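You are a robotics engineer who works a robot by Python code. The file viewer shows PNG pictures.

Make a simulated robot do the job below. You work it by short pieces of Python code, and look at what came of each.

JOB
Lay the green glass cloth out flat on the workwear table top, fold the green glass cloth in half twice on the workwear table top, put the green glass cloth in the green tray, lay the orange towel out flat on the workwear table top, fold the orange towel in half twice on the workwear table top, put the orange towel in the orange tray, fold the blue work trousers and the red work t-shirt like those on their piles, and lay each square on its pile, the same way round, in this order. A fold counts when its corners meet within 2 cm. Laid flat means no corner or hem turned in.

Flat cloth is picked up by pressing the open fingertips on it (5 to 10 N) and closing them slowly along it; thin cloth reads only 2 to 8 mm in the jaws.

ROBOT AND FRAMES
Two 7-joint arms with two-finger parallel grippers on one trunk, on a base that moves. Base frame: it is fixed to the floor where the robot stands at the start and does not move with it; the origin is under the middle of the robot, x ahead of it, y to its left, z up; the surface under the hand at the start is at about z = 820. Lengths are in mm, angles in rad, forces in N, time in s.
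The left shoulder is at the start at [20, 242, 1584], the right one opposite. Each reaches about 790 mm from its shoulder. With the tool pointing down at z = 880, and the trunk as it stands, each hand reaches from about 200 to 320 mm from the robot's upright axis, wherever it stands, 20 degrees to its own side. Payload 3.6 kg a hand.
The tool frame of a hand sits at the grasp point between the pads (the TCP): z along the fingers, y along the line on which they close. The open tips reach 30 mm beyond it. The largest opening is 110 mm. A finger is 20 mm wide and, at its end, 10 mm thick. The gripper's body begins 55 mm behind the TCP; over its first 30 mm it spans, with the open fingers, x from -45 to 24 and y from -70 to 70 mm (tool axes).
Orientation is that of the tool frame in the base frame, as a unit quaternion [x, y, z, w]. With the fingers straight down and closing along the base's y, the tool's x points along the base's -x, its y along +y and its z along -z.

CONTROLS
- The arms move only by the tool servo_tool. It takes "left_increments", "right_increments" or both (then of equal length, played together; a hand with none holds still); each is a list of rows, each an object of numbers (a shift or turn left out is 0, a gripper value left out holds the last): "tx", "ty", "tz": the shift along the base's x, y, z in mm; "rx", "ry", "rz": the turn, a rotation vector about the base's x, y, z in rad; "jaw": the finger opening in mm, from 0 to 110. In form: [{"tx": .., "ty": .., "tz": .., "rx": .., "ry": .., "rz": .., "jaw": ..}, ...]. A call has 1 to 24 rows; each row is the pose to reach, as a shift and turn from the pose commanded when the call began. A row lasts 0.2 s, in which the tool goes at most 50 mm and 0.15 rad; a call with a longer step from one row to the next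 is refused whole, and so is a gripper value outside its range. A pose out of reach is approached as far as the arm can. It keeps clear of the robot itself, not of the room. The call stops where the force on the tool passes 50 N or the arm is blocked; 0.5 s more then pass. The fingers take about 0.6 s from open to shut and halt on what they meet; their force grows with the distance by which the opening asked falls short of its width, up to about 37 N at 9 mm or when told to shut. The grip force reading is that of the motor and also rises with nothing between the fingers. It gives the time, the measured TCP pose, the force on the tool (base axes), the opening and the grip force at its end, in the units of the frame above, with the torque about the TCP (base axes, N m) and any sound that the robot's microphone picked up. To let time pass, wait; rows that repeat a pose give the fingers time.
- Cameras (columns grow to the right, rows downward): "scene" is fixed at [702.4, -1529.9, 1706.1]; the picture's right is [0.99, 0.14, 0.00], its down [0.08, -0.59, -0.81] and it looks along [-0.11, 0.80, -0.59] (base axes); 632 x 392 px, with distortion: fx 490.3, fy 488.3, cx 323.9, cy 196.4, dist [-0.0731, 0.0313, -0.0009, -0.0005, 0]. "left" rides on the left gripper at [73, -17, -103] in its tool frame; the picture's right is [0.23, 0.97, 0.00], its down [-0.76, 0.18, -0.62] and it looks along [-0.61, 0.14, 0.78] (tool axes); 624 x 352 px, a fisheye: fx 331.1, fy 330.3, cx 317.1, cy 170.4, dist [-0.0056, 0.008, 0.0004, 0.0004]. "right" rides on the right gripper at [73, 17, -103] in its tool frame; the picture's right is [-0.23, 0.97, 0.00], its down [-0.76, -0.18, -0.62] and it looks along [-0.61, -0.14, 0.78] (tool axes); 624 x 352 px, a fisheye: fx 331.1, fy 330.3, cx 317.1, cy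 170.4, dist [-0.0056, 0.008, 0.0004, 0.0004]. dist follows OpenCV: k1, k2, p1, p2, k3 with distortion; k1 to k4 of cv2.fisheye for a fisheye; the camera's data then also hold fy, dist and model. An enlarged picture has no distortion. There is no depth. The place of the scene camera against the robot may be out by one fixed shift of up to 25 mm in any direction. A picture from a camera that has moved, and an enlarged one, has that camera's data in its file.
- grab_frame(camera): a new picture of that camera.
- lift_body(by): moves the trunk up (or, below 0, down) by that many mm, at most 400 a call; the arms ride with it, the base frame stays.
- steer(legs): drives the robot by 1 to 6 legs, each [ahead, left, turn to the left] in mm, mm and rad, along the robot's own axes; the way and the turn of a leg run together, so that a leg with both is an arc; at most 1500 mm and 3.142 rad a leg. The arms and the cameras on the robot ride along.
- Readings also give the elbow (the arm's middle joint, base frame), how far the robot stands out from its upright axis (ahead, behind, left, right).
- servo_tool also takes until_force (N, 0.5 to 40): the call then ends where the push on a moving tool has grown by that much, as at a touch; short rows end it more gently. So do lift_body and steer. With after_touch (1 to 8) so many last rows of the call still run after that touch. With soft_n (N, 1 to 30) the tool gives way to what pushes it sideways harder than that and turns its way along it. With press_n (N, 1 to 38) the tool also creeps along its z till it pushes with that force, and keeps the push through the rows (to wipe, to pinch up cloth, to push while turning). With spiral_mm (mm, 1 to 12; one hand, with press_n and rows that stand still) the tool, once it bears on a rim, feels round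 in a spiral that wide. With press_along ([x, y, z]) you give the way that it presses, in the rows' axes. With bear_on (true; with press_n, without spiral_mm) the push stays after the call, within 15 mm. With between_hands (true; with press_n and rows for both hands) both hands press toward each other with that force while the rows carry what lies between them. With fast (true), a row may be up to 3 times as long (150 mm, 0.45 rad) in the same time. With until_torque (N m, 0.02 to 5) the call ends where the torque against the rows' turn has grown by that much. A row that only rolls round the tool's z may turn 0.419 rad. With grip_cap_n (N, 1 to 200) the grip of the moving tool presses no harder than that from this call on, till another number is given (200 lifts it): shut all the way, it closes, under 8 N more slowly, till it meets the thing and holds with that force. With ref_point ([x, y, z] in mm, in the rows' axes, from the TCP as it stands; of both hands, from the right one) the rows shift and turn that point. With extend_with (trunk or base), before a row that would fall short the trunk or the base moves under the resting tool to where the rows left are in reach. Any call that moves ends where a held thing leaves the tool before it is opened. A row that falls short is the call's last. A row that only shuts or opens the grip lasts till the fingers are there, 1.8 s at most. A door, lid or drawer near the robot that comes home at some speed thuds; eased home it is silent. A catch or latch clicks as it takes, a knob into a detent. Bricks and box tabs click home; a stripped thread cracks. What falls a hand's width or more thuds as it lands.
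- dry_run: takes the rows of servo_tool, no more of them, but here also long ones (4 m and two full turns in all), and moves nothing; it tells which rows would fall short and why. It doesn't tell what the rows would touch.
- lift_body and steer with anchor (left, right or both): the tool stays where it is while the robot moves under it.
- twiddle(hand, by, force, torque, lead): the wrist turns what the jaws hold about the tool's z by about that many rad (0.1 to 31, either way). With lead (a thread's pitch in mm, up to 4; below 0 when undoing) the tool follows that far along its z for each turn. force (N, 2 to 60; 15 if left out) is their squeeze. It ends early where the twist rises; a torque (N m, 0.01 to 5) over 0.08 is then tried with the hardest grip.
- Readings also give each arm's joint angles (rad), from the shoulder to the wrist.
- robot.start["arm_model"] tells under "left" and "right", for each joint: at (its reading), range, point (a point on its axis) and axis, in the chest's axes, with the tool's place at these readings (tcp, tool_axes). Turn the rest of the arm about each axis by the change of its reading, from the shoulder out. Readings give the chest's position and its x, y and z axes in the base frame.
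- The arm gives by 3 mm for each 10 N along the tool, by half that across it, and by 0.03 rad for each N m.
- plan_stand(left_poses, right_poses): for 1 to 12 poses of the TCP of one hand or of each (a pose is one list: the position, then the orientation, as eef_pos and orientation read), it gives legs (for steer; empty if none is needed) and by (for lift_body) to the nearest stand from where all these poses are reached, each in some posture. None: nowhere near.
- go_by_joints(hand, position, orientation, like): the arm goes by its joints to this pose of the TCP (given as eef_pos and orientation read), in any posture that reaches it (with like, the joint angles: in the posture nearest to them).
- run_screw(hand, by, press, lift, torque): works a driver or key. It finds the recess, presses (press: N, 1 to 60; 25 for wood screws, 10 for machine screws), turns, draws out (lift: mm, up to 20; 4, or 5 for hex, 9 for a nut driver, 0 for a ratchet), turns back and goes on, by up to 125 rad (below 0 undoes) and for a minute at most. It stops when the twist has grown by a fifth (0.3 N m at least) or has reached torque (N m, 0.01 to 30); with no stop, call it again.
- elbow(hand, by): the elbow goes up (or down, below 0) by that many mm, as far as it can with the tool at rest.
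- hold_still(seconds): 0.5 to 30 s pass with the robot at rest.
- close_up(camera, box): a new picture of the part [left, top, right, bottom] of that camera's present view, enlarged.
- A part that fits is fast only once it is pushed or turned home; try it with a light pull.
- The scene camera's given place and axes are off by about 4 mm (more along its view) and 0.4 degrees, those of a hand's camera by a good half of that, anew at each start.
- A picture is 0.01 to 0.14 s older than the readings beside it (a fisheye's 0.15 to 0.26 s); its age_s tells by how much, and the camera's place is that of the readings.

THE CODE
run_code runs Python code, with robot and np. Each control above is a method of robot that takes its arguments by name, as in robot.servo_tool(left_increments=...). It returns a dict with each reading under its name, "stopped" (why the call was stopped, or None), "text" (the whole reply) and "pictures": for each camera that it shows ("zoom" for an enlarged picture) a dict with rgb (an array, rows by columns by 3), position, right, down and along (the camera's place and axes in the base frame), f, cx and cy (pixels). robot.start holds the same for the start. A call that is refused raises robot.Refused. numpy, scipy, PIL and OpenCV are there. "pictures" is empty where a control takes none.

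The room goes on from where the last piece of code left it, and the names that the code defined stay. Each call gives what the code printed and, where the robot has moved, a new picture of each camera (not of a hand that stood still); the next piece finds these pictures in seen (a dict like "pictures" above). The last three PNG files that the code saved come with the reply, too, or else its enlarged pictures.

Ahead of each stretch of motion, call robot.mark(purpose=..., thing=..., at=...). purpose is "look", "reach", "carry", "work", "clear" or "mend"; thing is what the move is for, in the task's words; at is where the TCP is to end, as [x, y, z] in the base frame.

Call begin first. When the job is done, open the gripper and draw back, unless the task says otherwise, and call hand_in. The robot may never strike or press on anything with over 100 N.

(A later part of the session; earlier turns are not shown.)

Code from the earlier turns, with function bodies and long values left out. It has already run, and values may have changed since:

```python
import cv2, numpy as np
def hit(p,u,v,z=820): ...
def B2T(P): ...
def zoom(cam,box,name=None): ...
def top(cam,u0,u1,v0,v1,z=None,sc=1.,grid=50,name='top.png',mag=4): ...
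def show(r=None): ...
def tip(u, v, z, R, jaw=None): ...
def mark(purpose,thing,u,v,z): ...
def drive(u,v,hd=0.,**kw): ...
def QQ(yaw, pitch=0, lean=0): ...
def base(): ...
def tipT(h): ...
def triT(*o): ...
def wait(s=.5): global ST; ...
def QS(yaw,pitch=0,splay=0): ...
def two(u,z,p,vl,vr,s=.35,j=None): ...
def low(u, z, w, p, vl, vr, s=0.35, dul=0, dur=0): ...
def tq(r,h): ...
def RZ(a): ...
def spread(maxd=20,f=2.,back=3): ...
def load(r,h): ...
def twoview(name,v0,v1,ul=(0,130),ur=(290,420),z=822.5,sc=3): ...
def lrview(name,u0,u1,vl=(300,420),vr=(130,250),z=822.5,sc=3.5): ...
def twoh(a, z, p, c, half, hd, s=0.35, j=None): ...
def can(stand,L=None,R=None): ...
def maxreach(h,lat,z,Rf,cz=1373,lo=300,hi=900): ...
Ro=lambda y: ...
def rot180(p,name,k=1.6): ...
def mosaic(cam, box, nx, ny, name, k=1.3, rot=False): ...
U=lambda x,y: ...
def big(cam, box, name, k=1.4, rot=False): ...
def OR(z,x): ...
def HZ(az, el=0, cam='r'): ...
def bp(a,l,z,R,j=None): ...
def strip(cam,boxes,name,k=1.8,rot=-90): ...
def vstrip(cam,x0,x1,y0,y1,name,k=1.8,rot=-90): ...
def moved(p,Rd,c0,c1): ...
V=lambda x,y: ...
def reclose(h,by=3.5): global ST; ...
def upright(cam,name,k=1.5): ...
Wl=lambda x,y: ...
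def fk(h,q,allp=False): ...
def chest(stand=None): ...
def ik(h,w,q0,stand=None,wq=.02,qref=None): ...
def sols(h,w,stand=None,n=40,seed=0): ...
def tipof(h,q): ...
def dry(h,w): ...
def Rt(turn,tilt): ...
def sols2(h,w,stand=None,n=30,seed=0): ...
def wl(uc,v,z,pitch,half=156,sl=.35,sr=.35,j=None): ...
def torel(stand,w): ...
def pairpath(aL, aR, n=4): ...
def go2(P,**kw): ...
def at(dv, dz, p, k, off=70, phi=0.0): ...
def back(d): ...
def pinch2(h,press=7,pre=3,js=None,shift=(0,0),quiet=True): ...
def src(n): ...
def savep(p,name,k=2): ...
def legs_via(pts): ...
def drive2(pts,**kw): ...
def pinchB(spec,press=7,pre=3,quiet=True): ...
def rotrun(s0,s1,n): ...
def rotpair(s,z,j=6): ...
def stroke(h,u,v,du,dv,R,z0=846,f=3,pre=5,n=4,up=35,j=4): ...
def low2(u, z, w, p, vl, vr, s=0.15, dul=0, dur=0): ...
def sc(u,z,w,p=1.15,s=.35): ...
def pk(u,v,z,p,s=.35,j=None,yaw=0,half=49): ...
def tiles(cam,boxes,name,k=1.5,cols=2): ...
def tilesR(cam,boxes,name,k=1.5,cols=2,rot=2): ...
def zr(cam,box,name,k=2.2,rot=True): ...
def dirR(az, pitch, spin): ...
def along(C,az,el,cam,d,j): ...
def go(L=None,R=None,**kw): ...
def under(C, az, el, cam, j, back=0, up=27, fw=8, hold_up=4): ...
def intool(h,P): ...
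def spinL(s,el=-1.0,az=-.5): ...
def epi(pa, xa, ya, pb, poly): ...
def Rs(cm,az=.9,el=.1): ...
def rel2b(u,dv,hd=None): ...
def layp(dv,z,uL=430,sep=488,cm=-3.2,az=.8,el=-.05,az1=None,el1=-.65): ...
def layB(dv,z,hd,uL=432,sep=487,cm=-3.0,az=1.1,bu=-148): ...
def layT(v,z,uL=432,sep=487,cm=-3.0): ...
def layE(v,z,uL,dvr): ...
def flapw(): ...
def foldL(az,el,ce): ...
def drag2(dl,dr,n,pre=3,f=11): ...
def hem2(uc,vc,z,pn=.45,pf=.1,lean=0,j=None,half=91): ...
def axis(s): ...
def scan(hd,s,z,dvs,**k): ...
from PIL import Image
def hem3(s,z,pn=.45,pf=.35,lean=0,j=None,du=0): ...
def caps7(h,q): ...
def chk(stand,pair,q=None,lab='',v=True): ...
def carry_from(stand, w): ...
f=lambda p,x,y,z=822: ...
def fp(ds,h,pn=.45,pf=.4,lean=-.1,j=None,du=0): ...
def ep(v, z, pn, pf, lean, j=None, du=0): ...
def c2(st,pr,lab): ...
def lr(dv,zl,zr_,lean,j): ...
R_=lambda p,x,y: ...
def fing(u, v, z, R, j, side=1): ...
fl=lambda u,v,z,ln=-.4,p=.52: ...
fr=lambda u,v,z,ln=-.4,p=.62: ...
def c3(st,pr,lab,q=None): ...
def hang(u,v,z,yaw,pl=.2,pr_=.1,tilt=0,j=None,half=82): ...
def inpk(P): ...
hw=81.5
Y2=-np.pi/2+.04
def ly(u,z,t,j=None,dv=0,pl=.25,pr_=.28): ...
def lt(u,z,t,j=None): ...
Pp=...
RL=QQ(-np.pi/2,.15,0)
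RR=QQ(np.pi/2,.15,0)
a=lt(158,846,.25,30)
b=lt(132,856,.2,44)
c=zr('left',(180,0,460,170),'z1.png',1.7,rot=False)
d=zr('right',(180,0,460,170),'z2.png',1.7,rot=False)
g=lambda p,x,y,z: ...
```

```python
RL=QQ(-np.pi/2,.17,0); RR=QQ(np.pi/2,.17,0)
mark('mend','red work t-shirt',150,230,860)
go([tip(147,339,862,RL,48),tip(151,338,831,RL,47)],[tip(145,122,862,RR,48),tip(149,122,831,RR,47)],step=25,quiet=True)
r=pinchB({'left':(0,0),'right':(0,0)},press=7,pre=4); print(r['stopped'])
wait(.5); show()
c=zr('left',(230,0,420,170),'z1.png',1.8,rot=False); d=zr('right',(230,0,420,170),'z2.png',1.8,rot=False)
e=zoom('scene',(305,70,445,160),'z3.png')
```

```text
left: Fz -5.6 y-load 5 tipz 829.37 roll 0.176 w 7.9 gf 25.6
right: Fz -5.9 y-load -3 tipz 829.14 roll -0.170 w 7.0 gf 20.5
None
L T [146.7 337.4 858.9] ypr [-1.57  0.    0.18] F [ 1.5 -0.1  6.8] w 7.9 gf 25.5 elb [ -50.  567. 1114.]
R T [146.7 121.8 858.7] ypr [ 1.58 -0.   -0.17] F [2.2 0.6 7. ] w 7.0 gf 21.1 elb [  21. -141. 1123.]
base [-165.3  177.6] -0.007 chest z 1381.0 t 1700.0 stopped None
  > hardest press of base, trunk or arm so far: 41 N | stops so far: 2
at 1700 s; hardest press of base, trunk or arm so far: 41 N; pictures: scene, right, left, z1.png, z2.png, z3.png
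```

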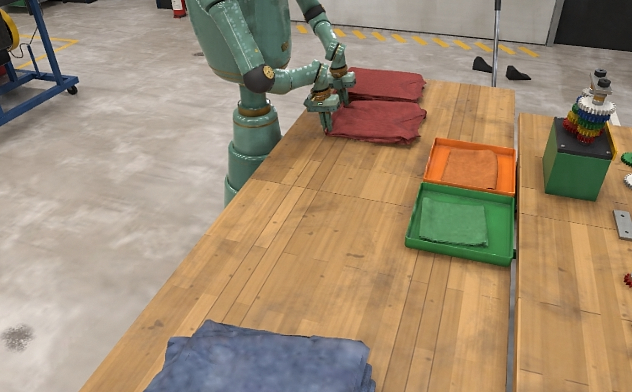

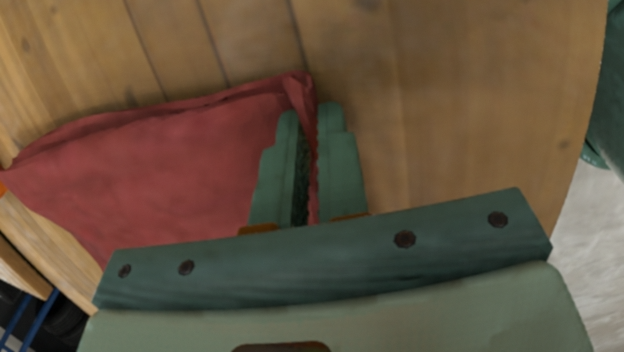

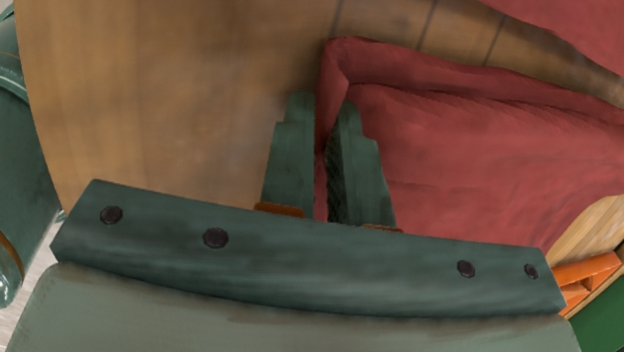

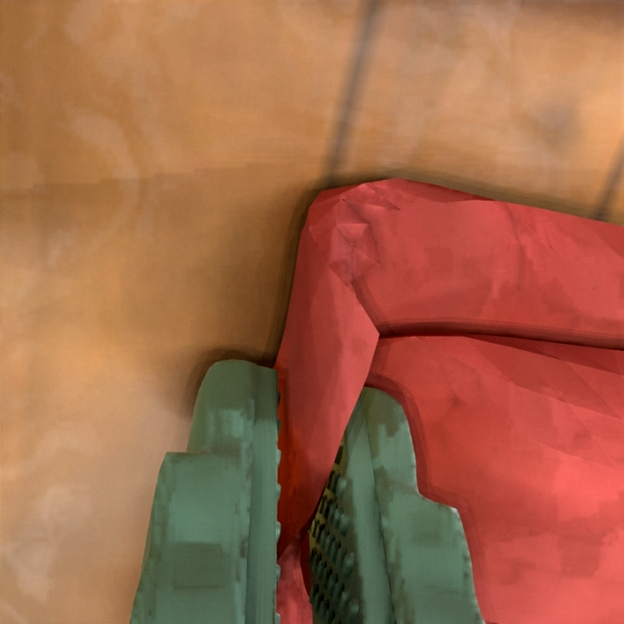

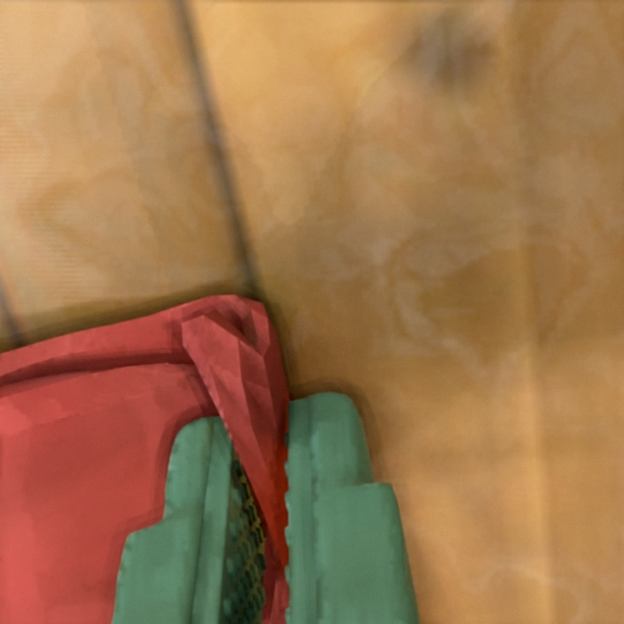

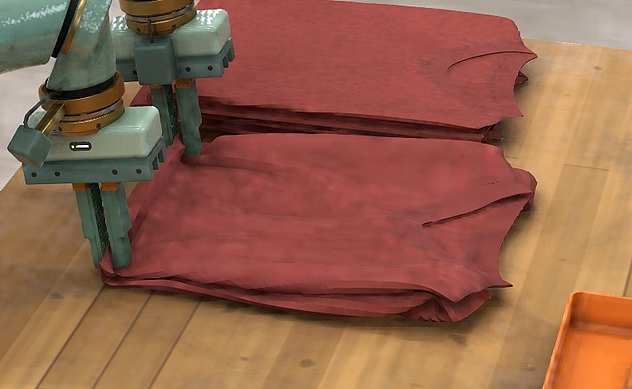

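```python
tl_,tr_=tipT('left'),tipT('right'); hw=np.linalg.norm(tl_-tr_)/2+1; print(tl_,tr_,hw)
mark('carry','red work t-shirt',400,555,1260)
def lt(u,z,t,j=None): return hang(u,229.6,z,-np.pi/2,0,0,t,j,half=hw)
go2([lt(165,870,.17),lt(240,1000,.17),lt(330,1130,.17),lt(370,1235,.17)],hold=4)
e=zoom('scene',(335,0,465,150),'z3.png')
c=zr('left',(120,0,440,230),'z1.png',2.,rot=False); d=zr('right',(210,0,530,230),'z2.png',2.,rot=False)
```

```text
[152.05 337.42 829.37] [151.8  121.73 829.14] 108.84441337032499
L T [ 366.2  338.2 1263.6] ypr [-1.57 -0.    0.17] F [ 0.2 -0.1 -1. ] w 7.4 gf 24.9 elb [ 153.  535. 1336.]
R T [ 361.5  119.4 1262.1] ypr [ 1.57  0.   -0.17] F [-0.3  0.6 -1.1] w 6.8 gf 19.7 elb [ 174. -104. 1350.]
base [-165.3  177.6] -0.007 chest z 1381.1 t 1703.3 stopped None
  > left joints allow a turn about the tool's z of: [3.491, -3.491] | right joints allow a turn about the tool's z of: [3.491, -3.491] | hardest press of base, trunk or arm so far: 41 N | stops so far: 2
at 1705 s; hardest press of base, trunk or arm so far: 41 N; pictures: scene, right, left, z3.png, z1.png, z2.png
```

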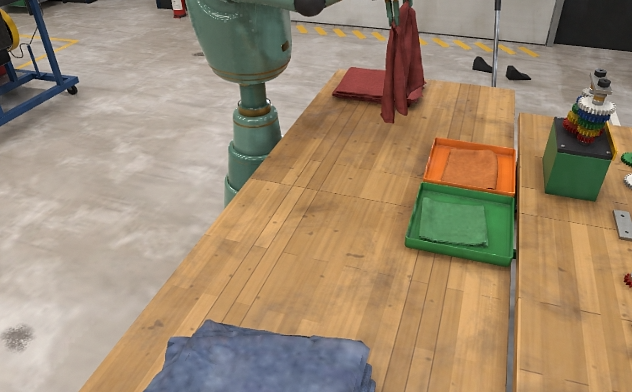

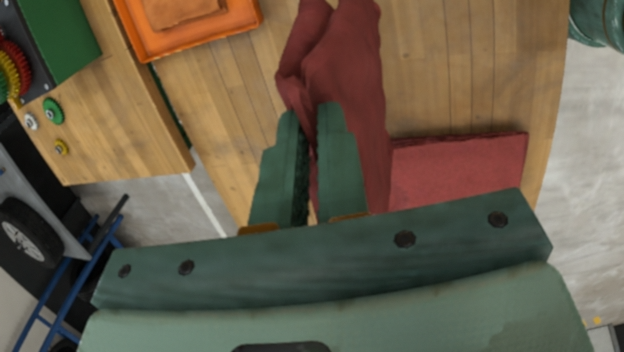

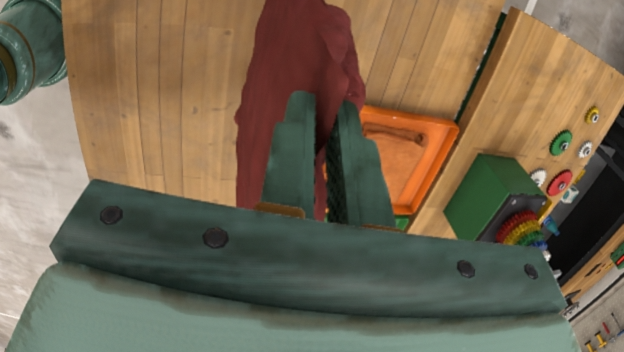

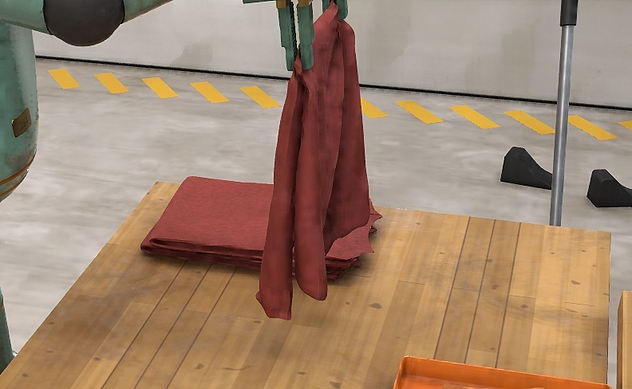

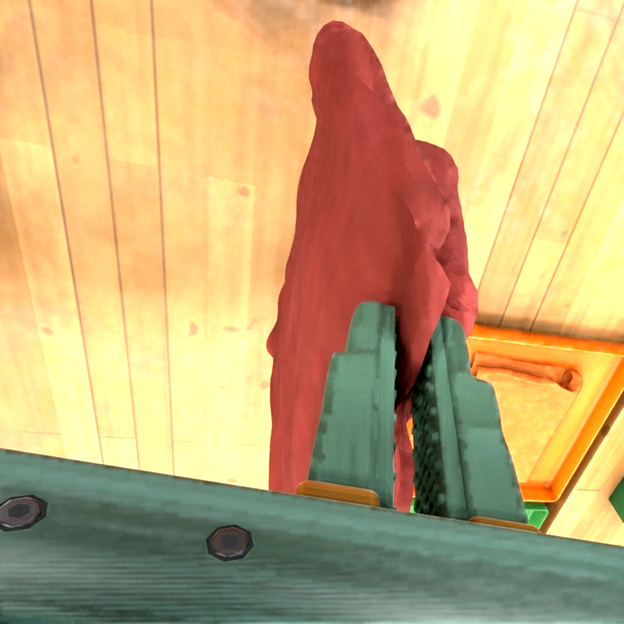

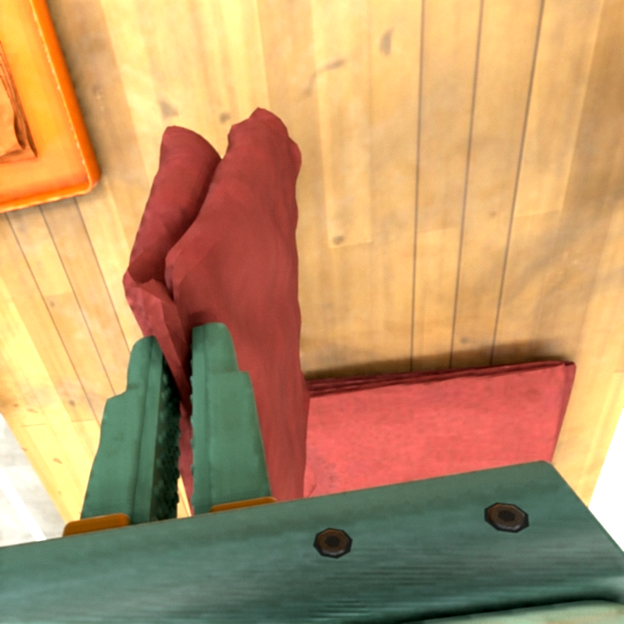

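```python
e2=zoom('scene',(372,80,432,130),'z3.png')
x=np.array(Image.open('z3.png')).astype(float); Image.fromarray(np.clip((x-10)*1.9,0,255).astype(np.uint8)).resize((1264,778),Image.LANCZOS).save('z3.png')
for lab,o in dict(hemR=((e,289,320),(d,235,128)),hemR2=((e,270,318),(d,260,108)),hemR3=((e,256,294),(d,300,152)),shR=((e,322,300),(d,168,127))).items():
    X,res=triT(*o); print(lab,X,res,inpk(X))
c2_=zr('left',(255,0,375,110),'z1.png',2.2,rot=False); d2=zr('right',(270,0,400,100),'z2.png',2.2,rot=False)
```

```text
hemR [381.8 114.7 900.7] [2.4 2.4] [  15. -114. -333.]
hemR2 [359.  104.6 905.3] [3.8 3.8] [  -7. -124. -328.]
hemR3 [331.9 136.6 921.7] [4.5 4.5] [ -35.  -93. -312.]
shR [424.7  97.4 945.1] [0.8 0.8] [  59. -130. -288.]
at 1705 s; hardest press of base, trunk or arm so far: 41 N; pictures: z3.png, z1.png, z2.png
```

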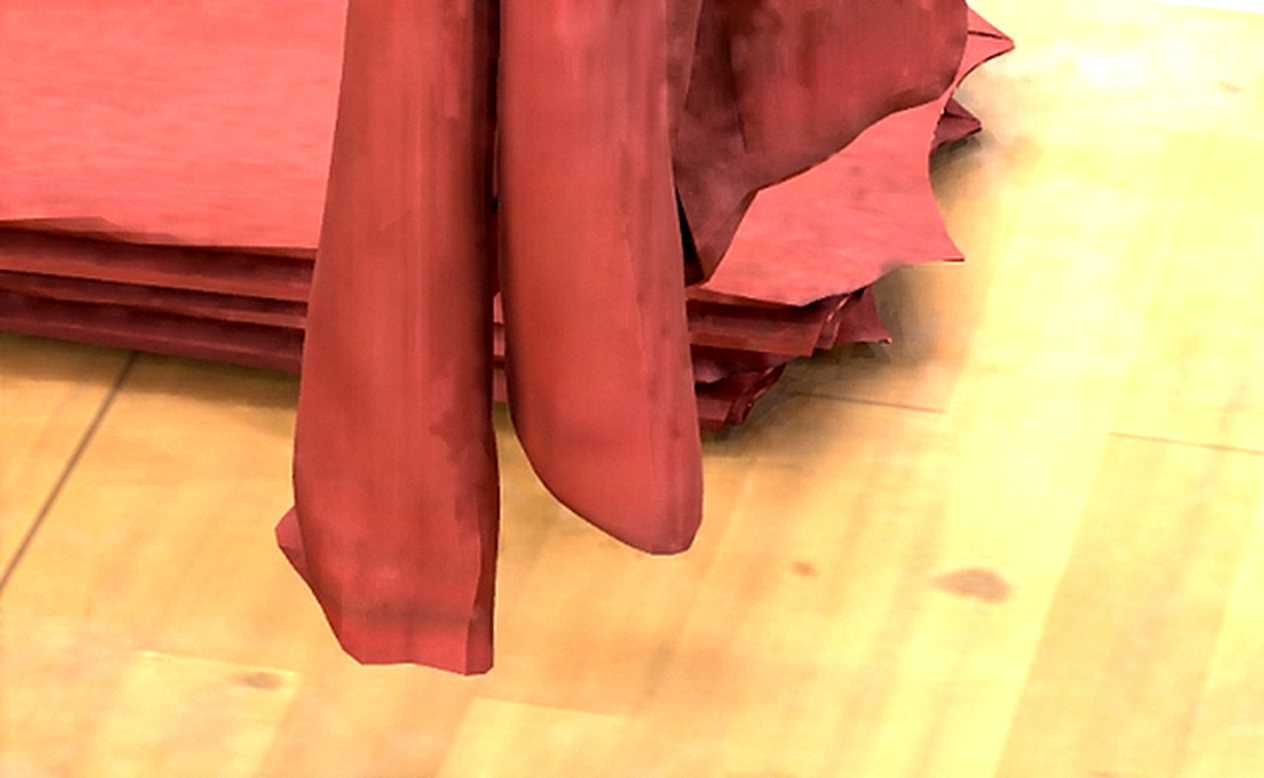

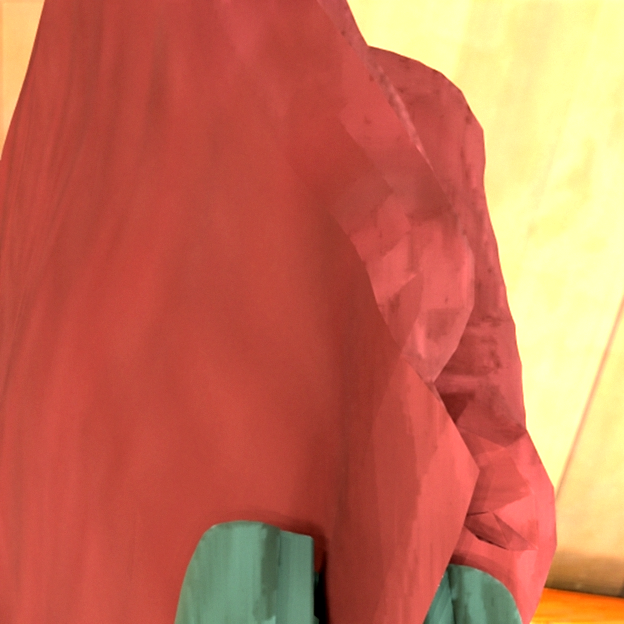

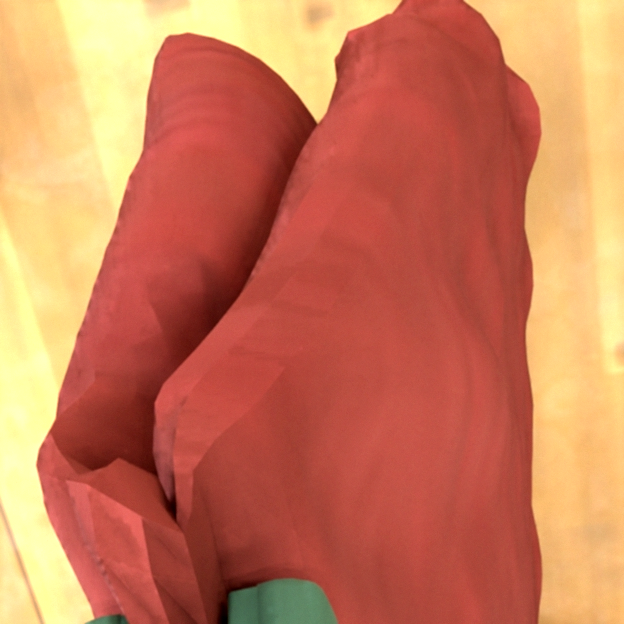

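```python
def ly(u,z,t,j=None,dv=0): return hang(u,551-(420-u)*.045+dv,z,Y2,0,0,t,j,half=hw)
mark('carry','red work t-shirt',125,538,922)
drive(-172,488,0)
Pp=[ly(440,1228,.4),ly(466,1205,.48),ly(450,1180,.45),ly(410,1165,.36),ly(370,1140,.3),ly(330,1105,.26)]
go2(Pp,step=22,hold=3)
e=zoom('scene',(325,20,455,120),'z3.png')
e2=zoom('scene',(375,65,450,112),'z1.png')
x=np.array(Image.open('z1.png')).astype(float); Image.fromarray(np.clip((x-15)*2.1,0,255).astype(np.uint8)).resize((1264,778),Image.LANCZOS).save('z1.png')
```

```text
L T [ 355.7  650.8 1263.6] ypr [-1.56 -0.    0.17] F [-0.4  0.4 -0.2] w 7.4 gf 25.3 elb [ 142.  843. 1336.]
R T [ 355.2  428.9 1260.4] ypr [ 1.58  0.   -0.17] F [-0.5  0.5 -0.2] w 6.8 gf 20.1 elb [ 167.  208. 1350.]
base [-175.7  481.8] 0.003 chest z 1381.1 t 1708.2 stopped None
  > hardest press of base, trunk or arm so far: 41 N | stops so far: 2
L T [ 317.2  654.2 1134.9] ypr [-1.53  0.    0.26] F [-0.8 -0.2  0.2] w 7.3 gf 24.1 elb [  92.  861. 1233.]
R T [ 327.3  439.  1135.1] ypr [ 1.61 -0.   -0.26] F [-1.   0.4 -0.2] w 6.8 gf 19.6 elb [ 138.  192. 1250.]
base [-175.8  481.5] 0.003 chest z 1382.3 t 1712.2 stopped None
  > left joints allow a turn about the tool's z of: [3.142, -2.793] | right joints allow a turn about the tool's z of: [2.793, -3.142] | hardest press of base, trunk or arm so far: 41 N | stops so far: 2
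at 1712 s; hardest press of base, trunk or arm so far: 41 N; pictures: scene, right, left, z3.png, z1.png
```

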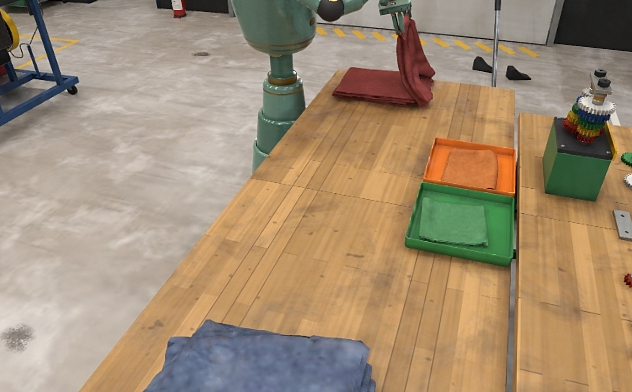

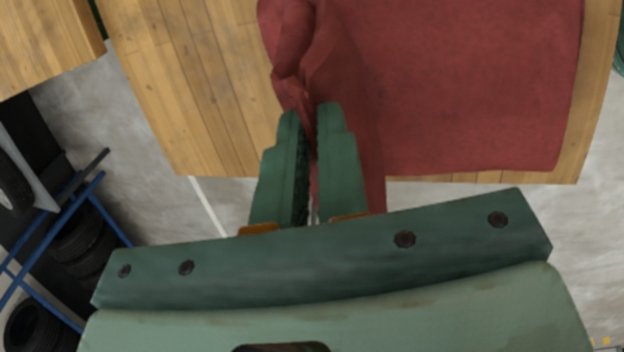

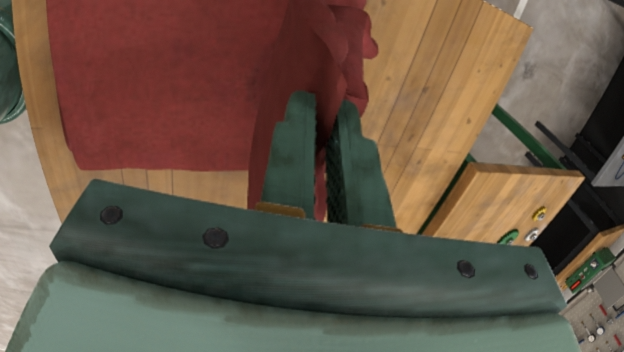

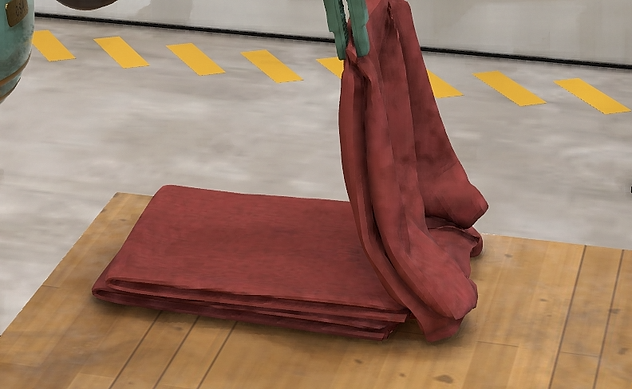

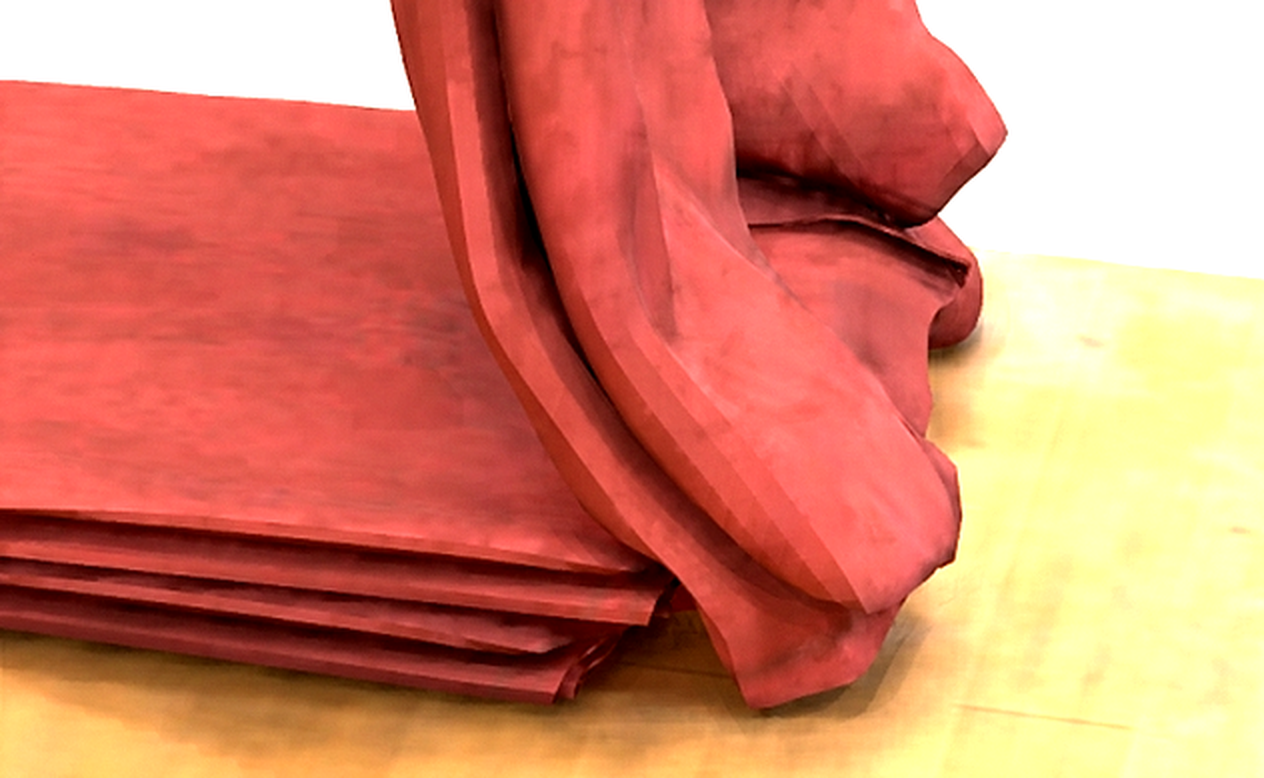

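```python
go2([ly(320,1146,.26),ly(300,1125,.25),ly(265,1078,.25)],step=18,hold=3)
e=zoom('scene',(325,20,455,120),'z3.png')
e2=zoom('scene',(375,65,450,112),'z1.png')
x=np.array(Image.open('z1.png')).astype(float); Image.fromarray(np.clip((x-15)*2.1,0,255).astype(np.uint8)).resize((1264,778),Image.LANCZOS).save('z1.png')
tl=top('scene',280,520,340,760,z=865,sc=2.4,name='z2.png')
```

```text
L T [ 253.8  649.2 1107.5] ypr [-1.53 -0.    0.25] F [-0.8 -0.1 -0.3] w 7.3 gf 24.6 elb [  64.  886. 1210.]
R T [ 260.5  435.9 1108. ] ypr [ 1.61 -0.   -0.25] F [ 0.9 -0.4 -0.2] w 6.8 gf 19.1 elb [ 122.  167. 1229.]
base [-175.8  481.5] 0.003 chest z 1381.5 t 1715.1 stopped None
  > left joints allow a turn about the tool's z of: [3.316, -2.618] | right joints allow a turn about the tool's z of: [2.443, -3.316] | hardest press of base, trunk or arm so far: 41 N | stops so far: 2
at 1716 s; hardest press of base, trunk or arm so far: 41 N; pictures: scene, right, left, z3.png, z1.png, z2.png
```

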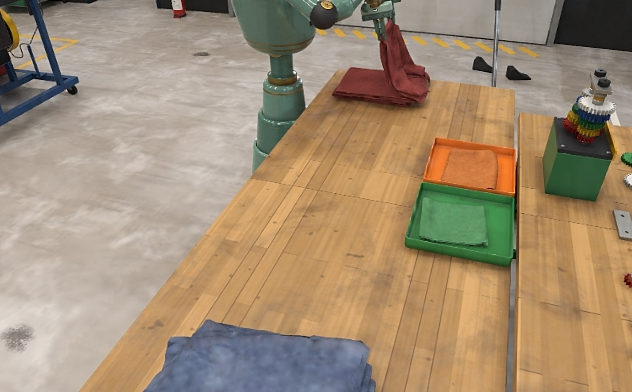

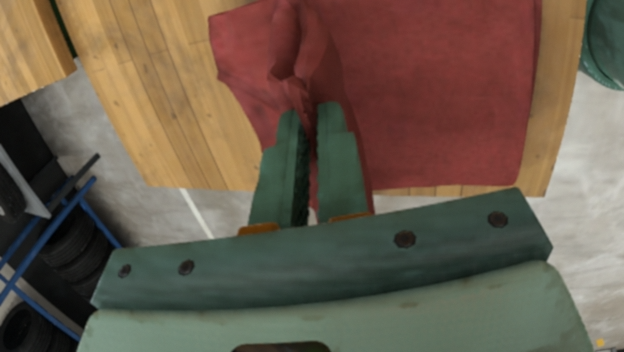

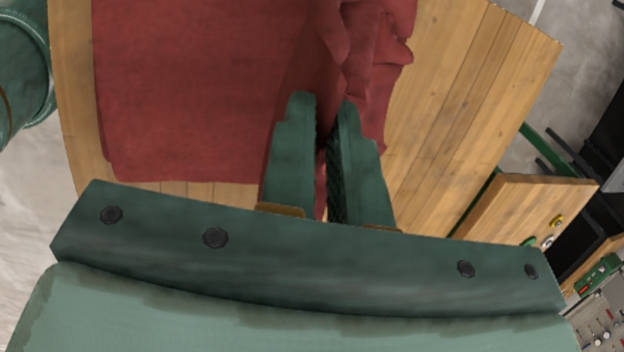

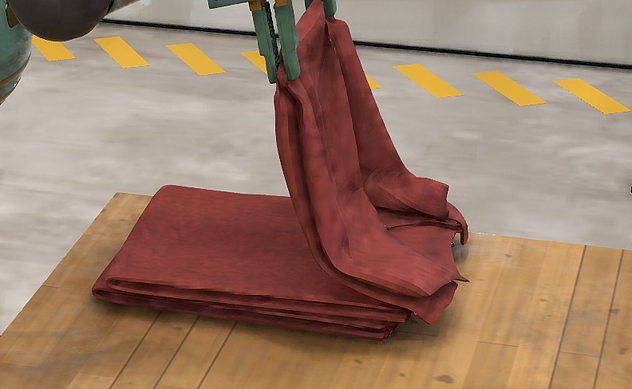

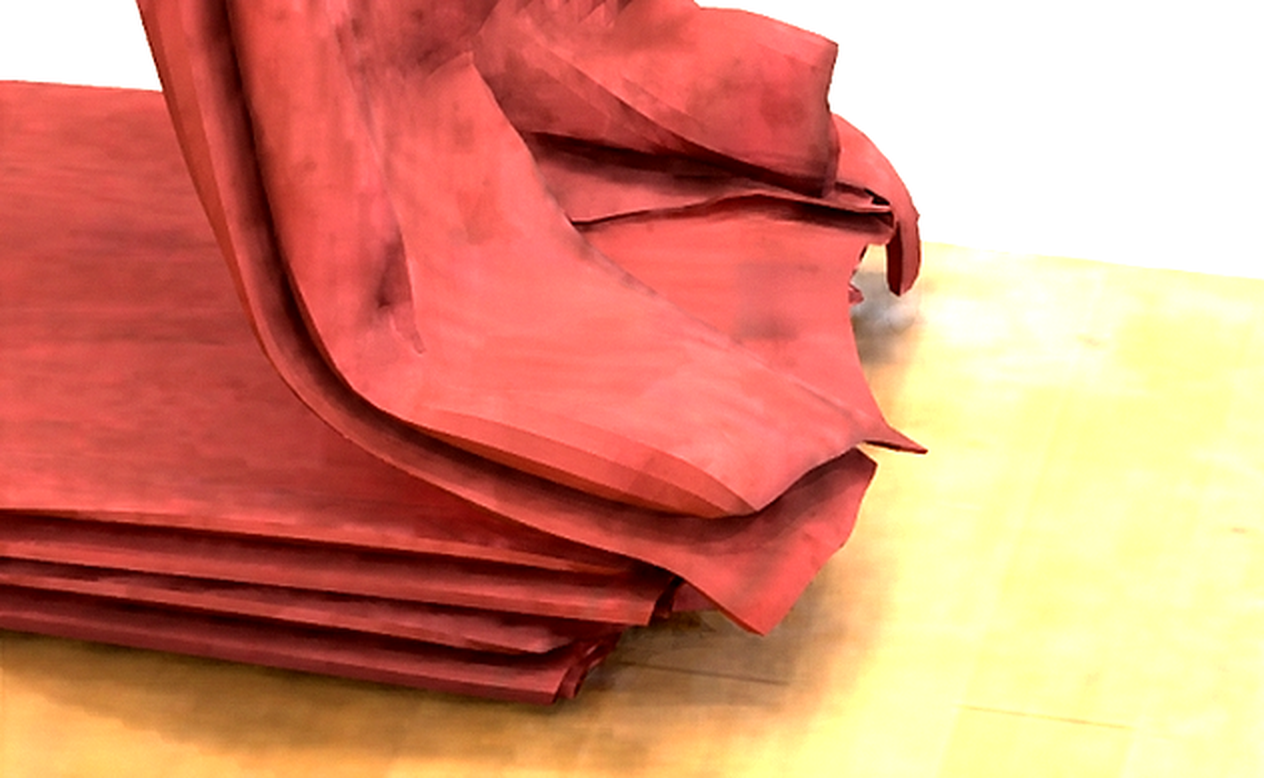

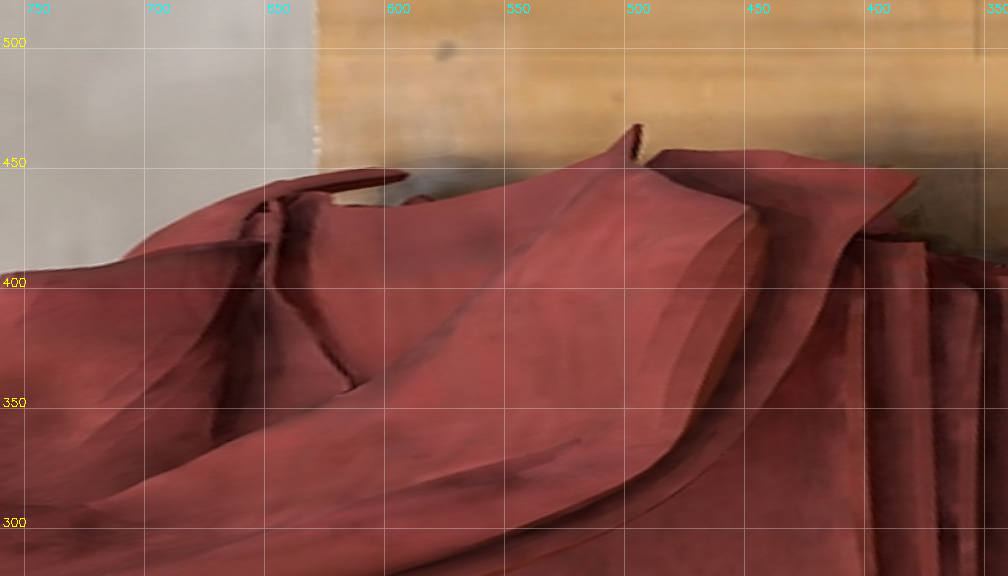

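```python
def ly2(uL,uR,z,t,j=None):
    l,_=ly(uL,z,t,j); _,r_=ly(uR,z,t,j); return l,r_
go2([ly2(238,244,1078,.25),ly2(195,200,1010,.25),ly2(152,158,945,.25),ly2(120,124,896,.3)],step=22,hold=3)
print(tipT('left'),tipT('right'))
e=zoom('scene',(325,45,450,120),'z3.png')
x=np.array(Image.open('z3.png')).astype(float); Image.fromarray(np.clip((x-15)*1.8,0,255).astype(np.uint8)).resize((1264,778),Image.LANCZOS).save('z3.png')
c=zr('left',(200,0,624,260),'z1.png',1.9,rot=False); d=zr('right',(0,0,424,260),'z2.png',1.9,rot=False)
```

```text
L T [107.4 643.  925.5] ypr [-1.53 -0.01  0.3 ] F [-0.5 -0.7 -0.8] w 7.3 gf 24.7 elb [ -62.  903. 1140.]
R T [119.4 429.3 926.4] ypr [ 1.61 -0.   -0.3 ] F [0.5 0.1 0.3] w 6.8 gf 19.3 elb [  25.  143. 1133.]
base [-175.8  481.5] 0.003 chest z 1382.0 t 1719.0 stopped None
  > left joints allow a turn about the tool's z of: [4.014, -3.316] | right joints allow a turn about the tool's z of: [3.142, -4.189] | hardest press of base, trunk or arm so far: 41 N | stops so far: 2
[116.23 643.57 896.83] [128.21 429.66 897.72]
at 1719 s; hardest press of base, trunk or arm so far: 41 N; pictures: scene, right, left, z3.png, z1.png, z2.png
```

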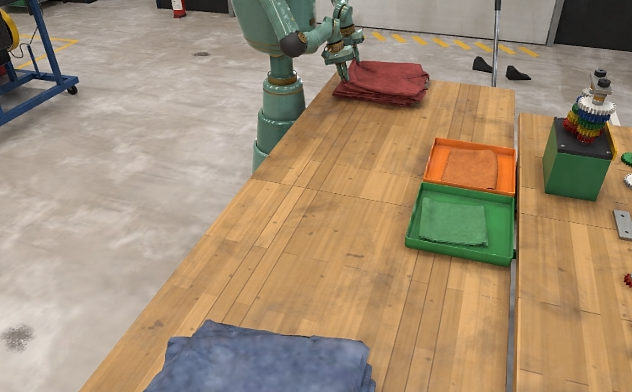

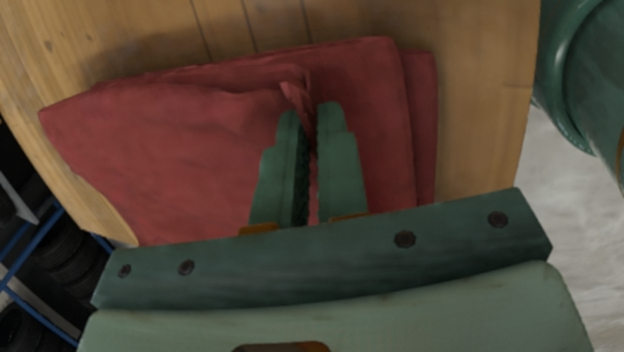

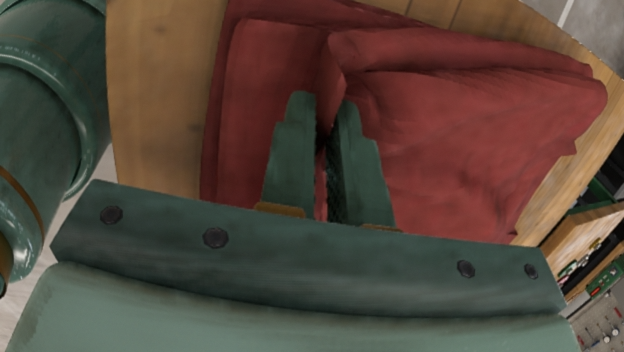

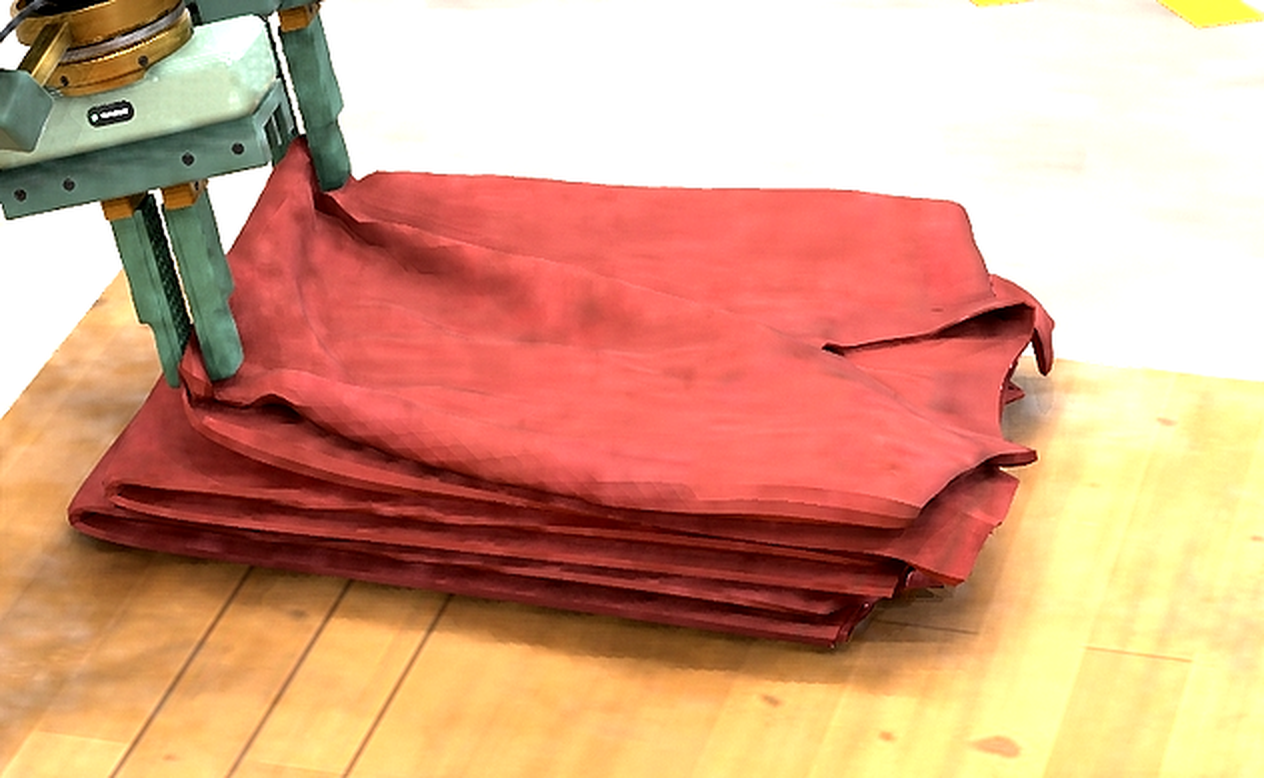

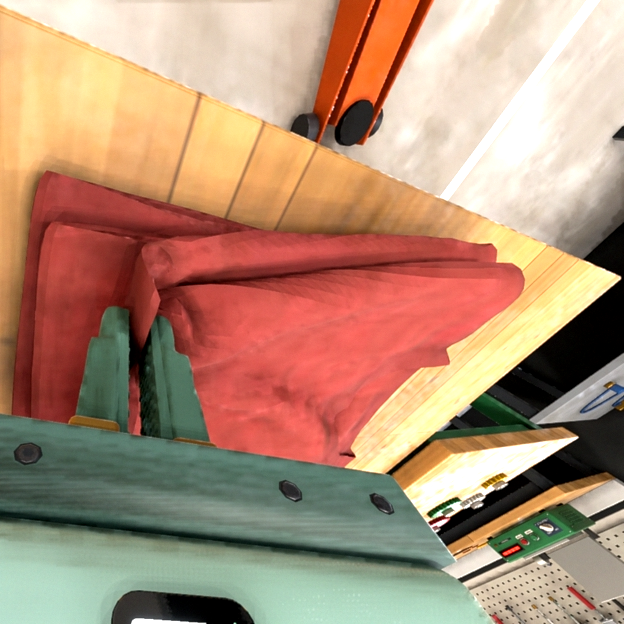

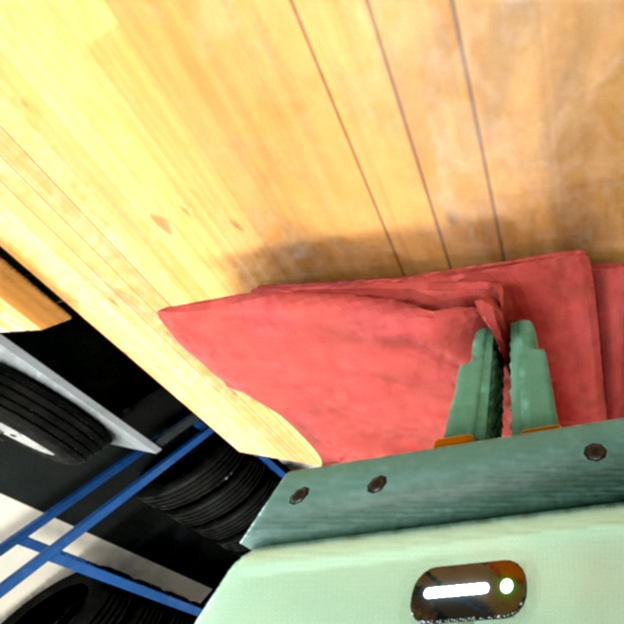

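```python
E=lambda x,y:(e,x/2,y/2)
for lab,o in dict(shR=(E(912,520),(d,160,312)),shL=(E(960,205),(c,520,268)),neckL=(E(1035,308),(c,448,362)),neckR=(E(1035,460),(c,353,455)),pileTopNR=(E(115,488),(d,585,252)),foldR=(E(190,410),(d,500,287))).items():
    X,res=triT(*o); print(lab,X,res)
print('hemR',[B2T(hit(e,x/2,y/2,z)).round() for x,y,z in[(960,585,850),(1020,480,858)]],'hemL',[B2T(hit(e,x/2,y/2,z)).round() for x,y,z in[(1050,325,858),(1047,372,838)]],B2T(hit(c,493,245,862)).round())
tl=top('scene',40,520,340,760,z=872,sc=2,name='z2.png')
```

```text
shR [421.  404.9 886.2] [2.1 2.1]
shL [386.7 716.  890.2] [3.1 3.1]
neckL [433.5 634.6 882.2] [0.9 0.9]
neckR [455.3 493.4 875.7] [0.6 0.6]
pileTopNR [ 94.9 404.7 854.6] [1.8 1.8]
foldR [127.7 403.8 892.9] [0.8 0.8]
hemR [array([439., 426., 850.]), array([449., 514., 858.])] hemL [array([436., 680., 858.]), array([438., 677., 838.])] [391. 723. 862.]
at 1719 s; hardest press of base, trunk or arm so far: 41 N; pictures: z2.png
```

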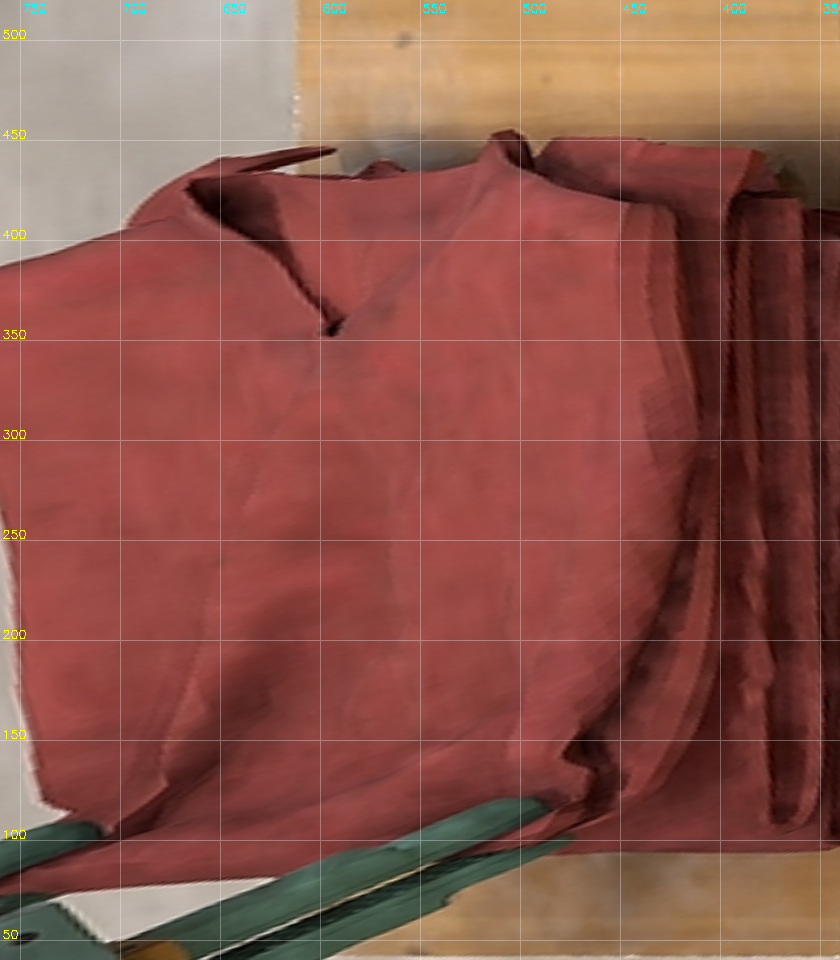

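```python
go2([ly2(118,112,888,.3)],step=10,quiet=True)
mark('clear','red work t-shirt',200,545,1050)
a=ly2(116,110,888,.3,28); b=ly2(88,84,896,.22,40); c_=ly2(85,82,940,.2,40)
RL=QQ(-np.pi/2,.3,0); RR=QQ(np.pi/2,.3,0)
go([a[0],b[0],c_[0]],[a[1],b[1],c_[1]],step=16,quiet=True)
go([tip(250,640,1040,RL,40)],[tip(250,450,1040,RR,40)],hold=4)
e=zoom('scene',(325,45,450,120),'z3.png')
x=np.array(Image.open('z3.png')).astype(float); Image.fromarray(np.clip((x-15)*1.8,0,255).astype(np.uint8)).resize((1264,778),Image.LANCZOS).save('z3.png')
tlL=top('left',40,500,340,780,z=878,sc=2,name='z1.png',mag=3)
tlR=top('right',40,500,340,780,z=878,sc=2,name='z2.png',mag=3)
```

```text
L T [ 239.2  638.1 1070.2] ypr [-1.58  0.    0.3 ] F [-0.7  0.1 -0.3] w 40.5 gf 0.1 elb [  38.  879. 1176.]
R T [ 242.   451.1 1069. ] ypr [ 1.57 -0.   -0.3 ] F [ 0.1 -0.7 -0.7] w 39.6 gf 0.0 elb [ 101.  181. 1195.]
base [-175.8  481.5] 0.003 chest z 1379.4 t 1723.7 stopped None
  > left joints allow a turn about the tool's z of: [3.316, -3.316] | right joints allow a turn about the tool's z of: [2.967, -3.491] | hardest press of base, trunk or arm so far: 41 N | stops so far: 2
at 1724 s; hardest press of base, trunk or arm so far: 41 N; pictures: scene, right, left, z3.png, z1.png, z2.png
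```

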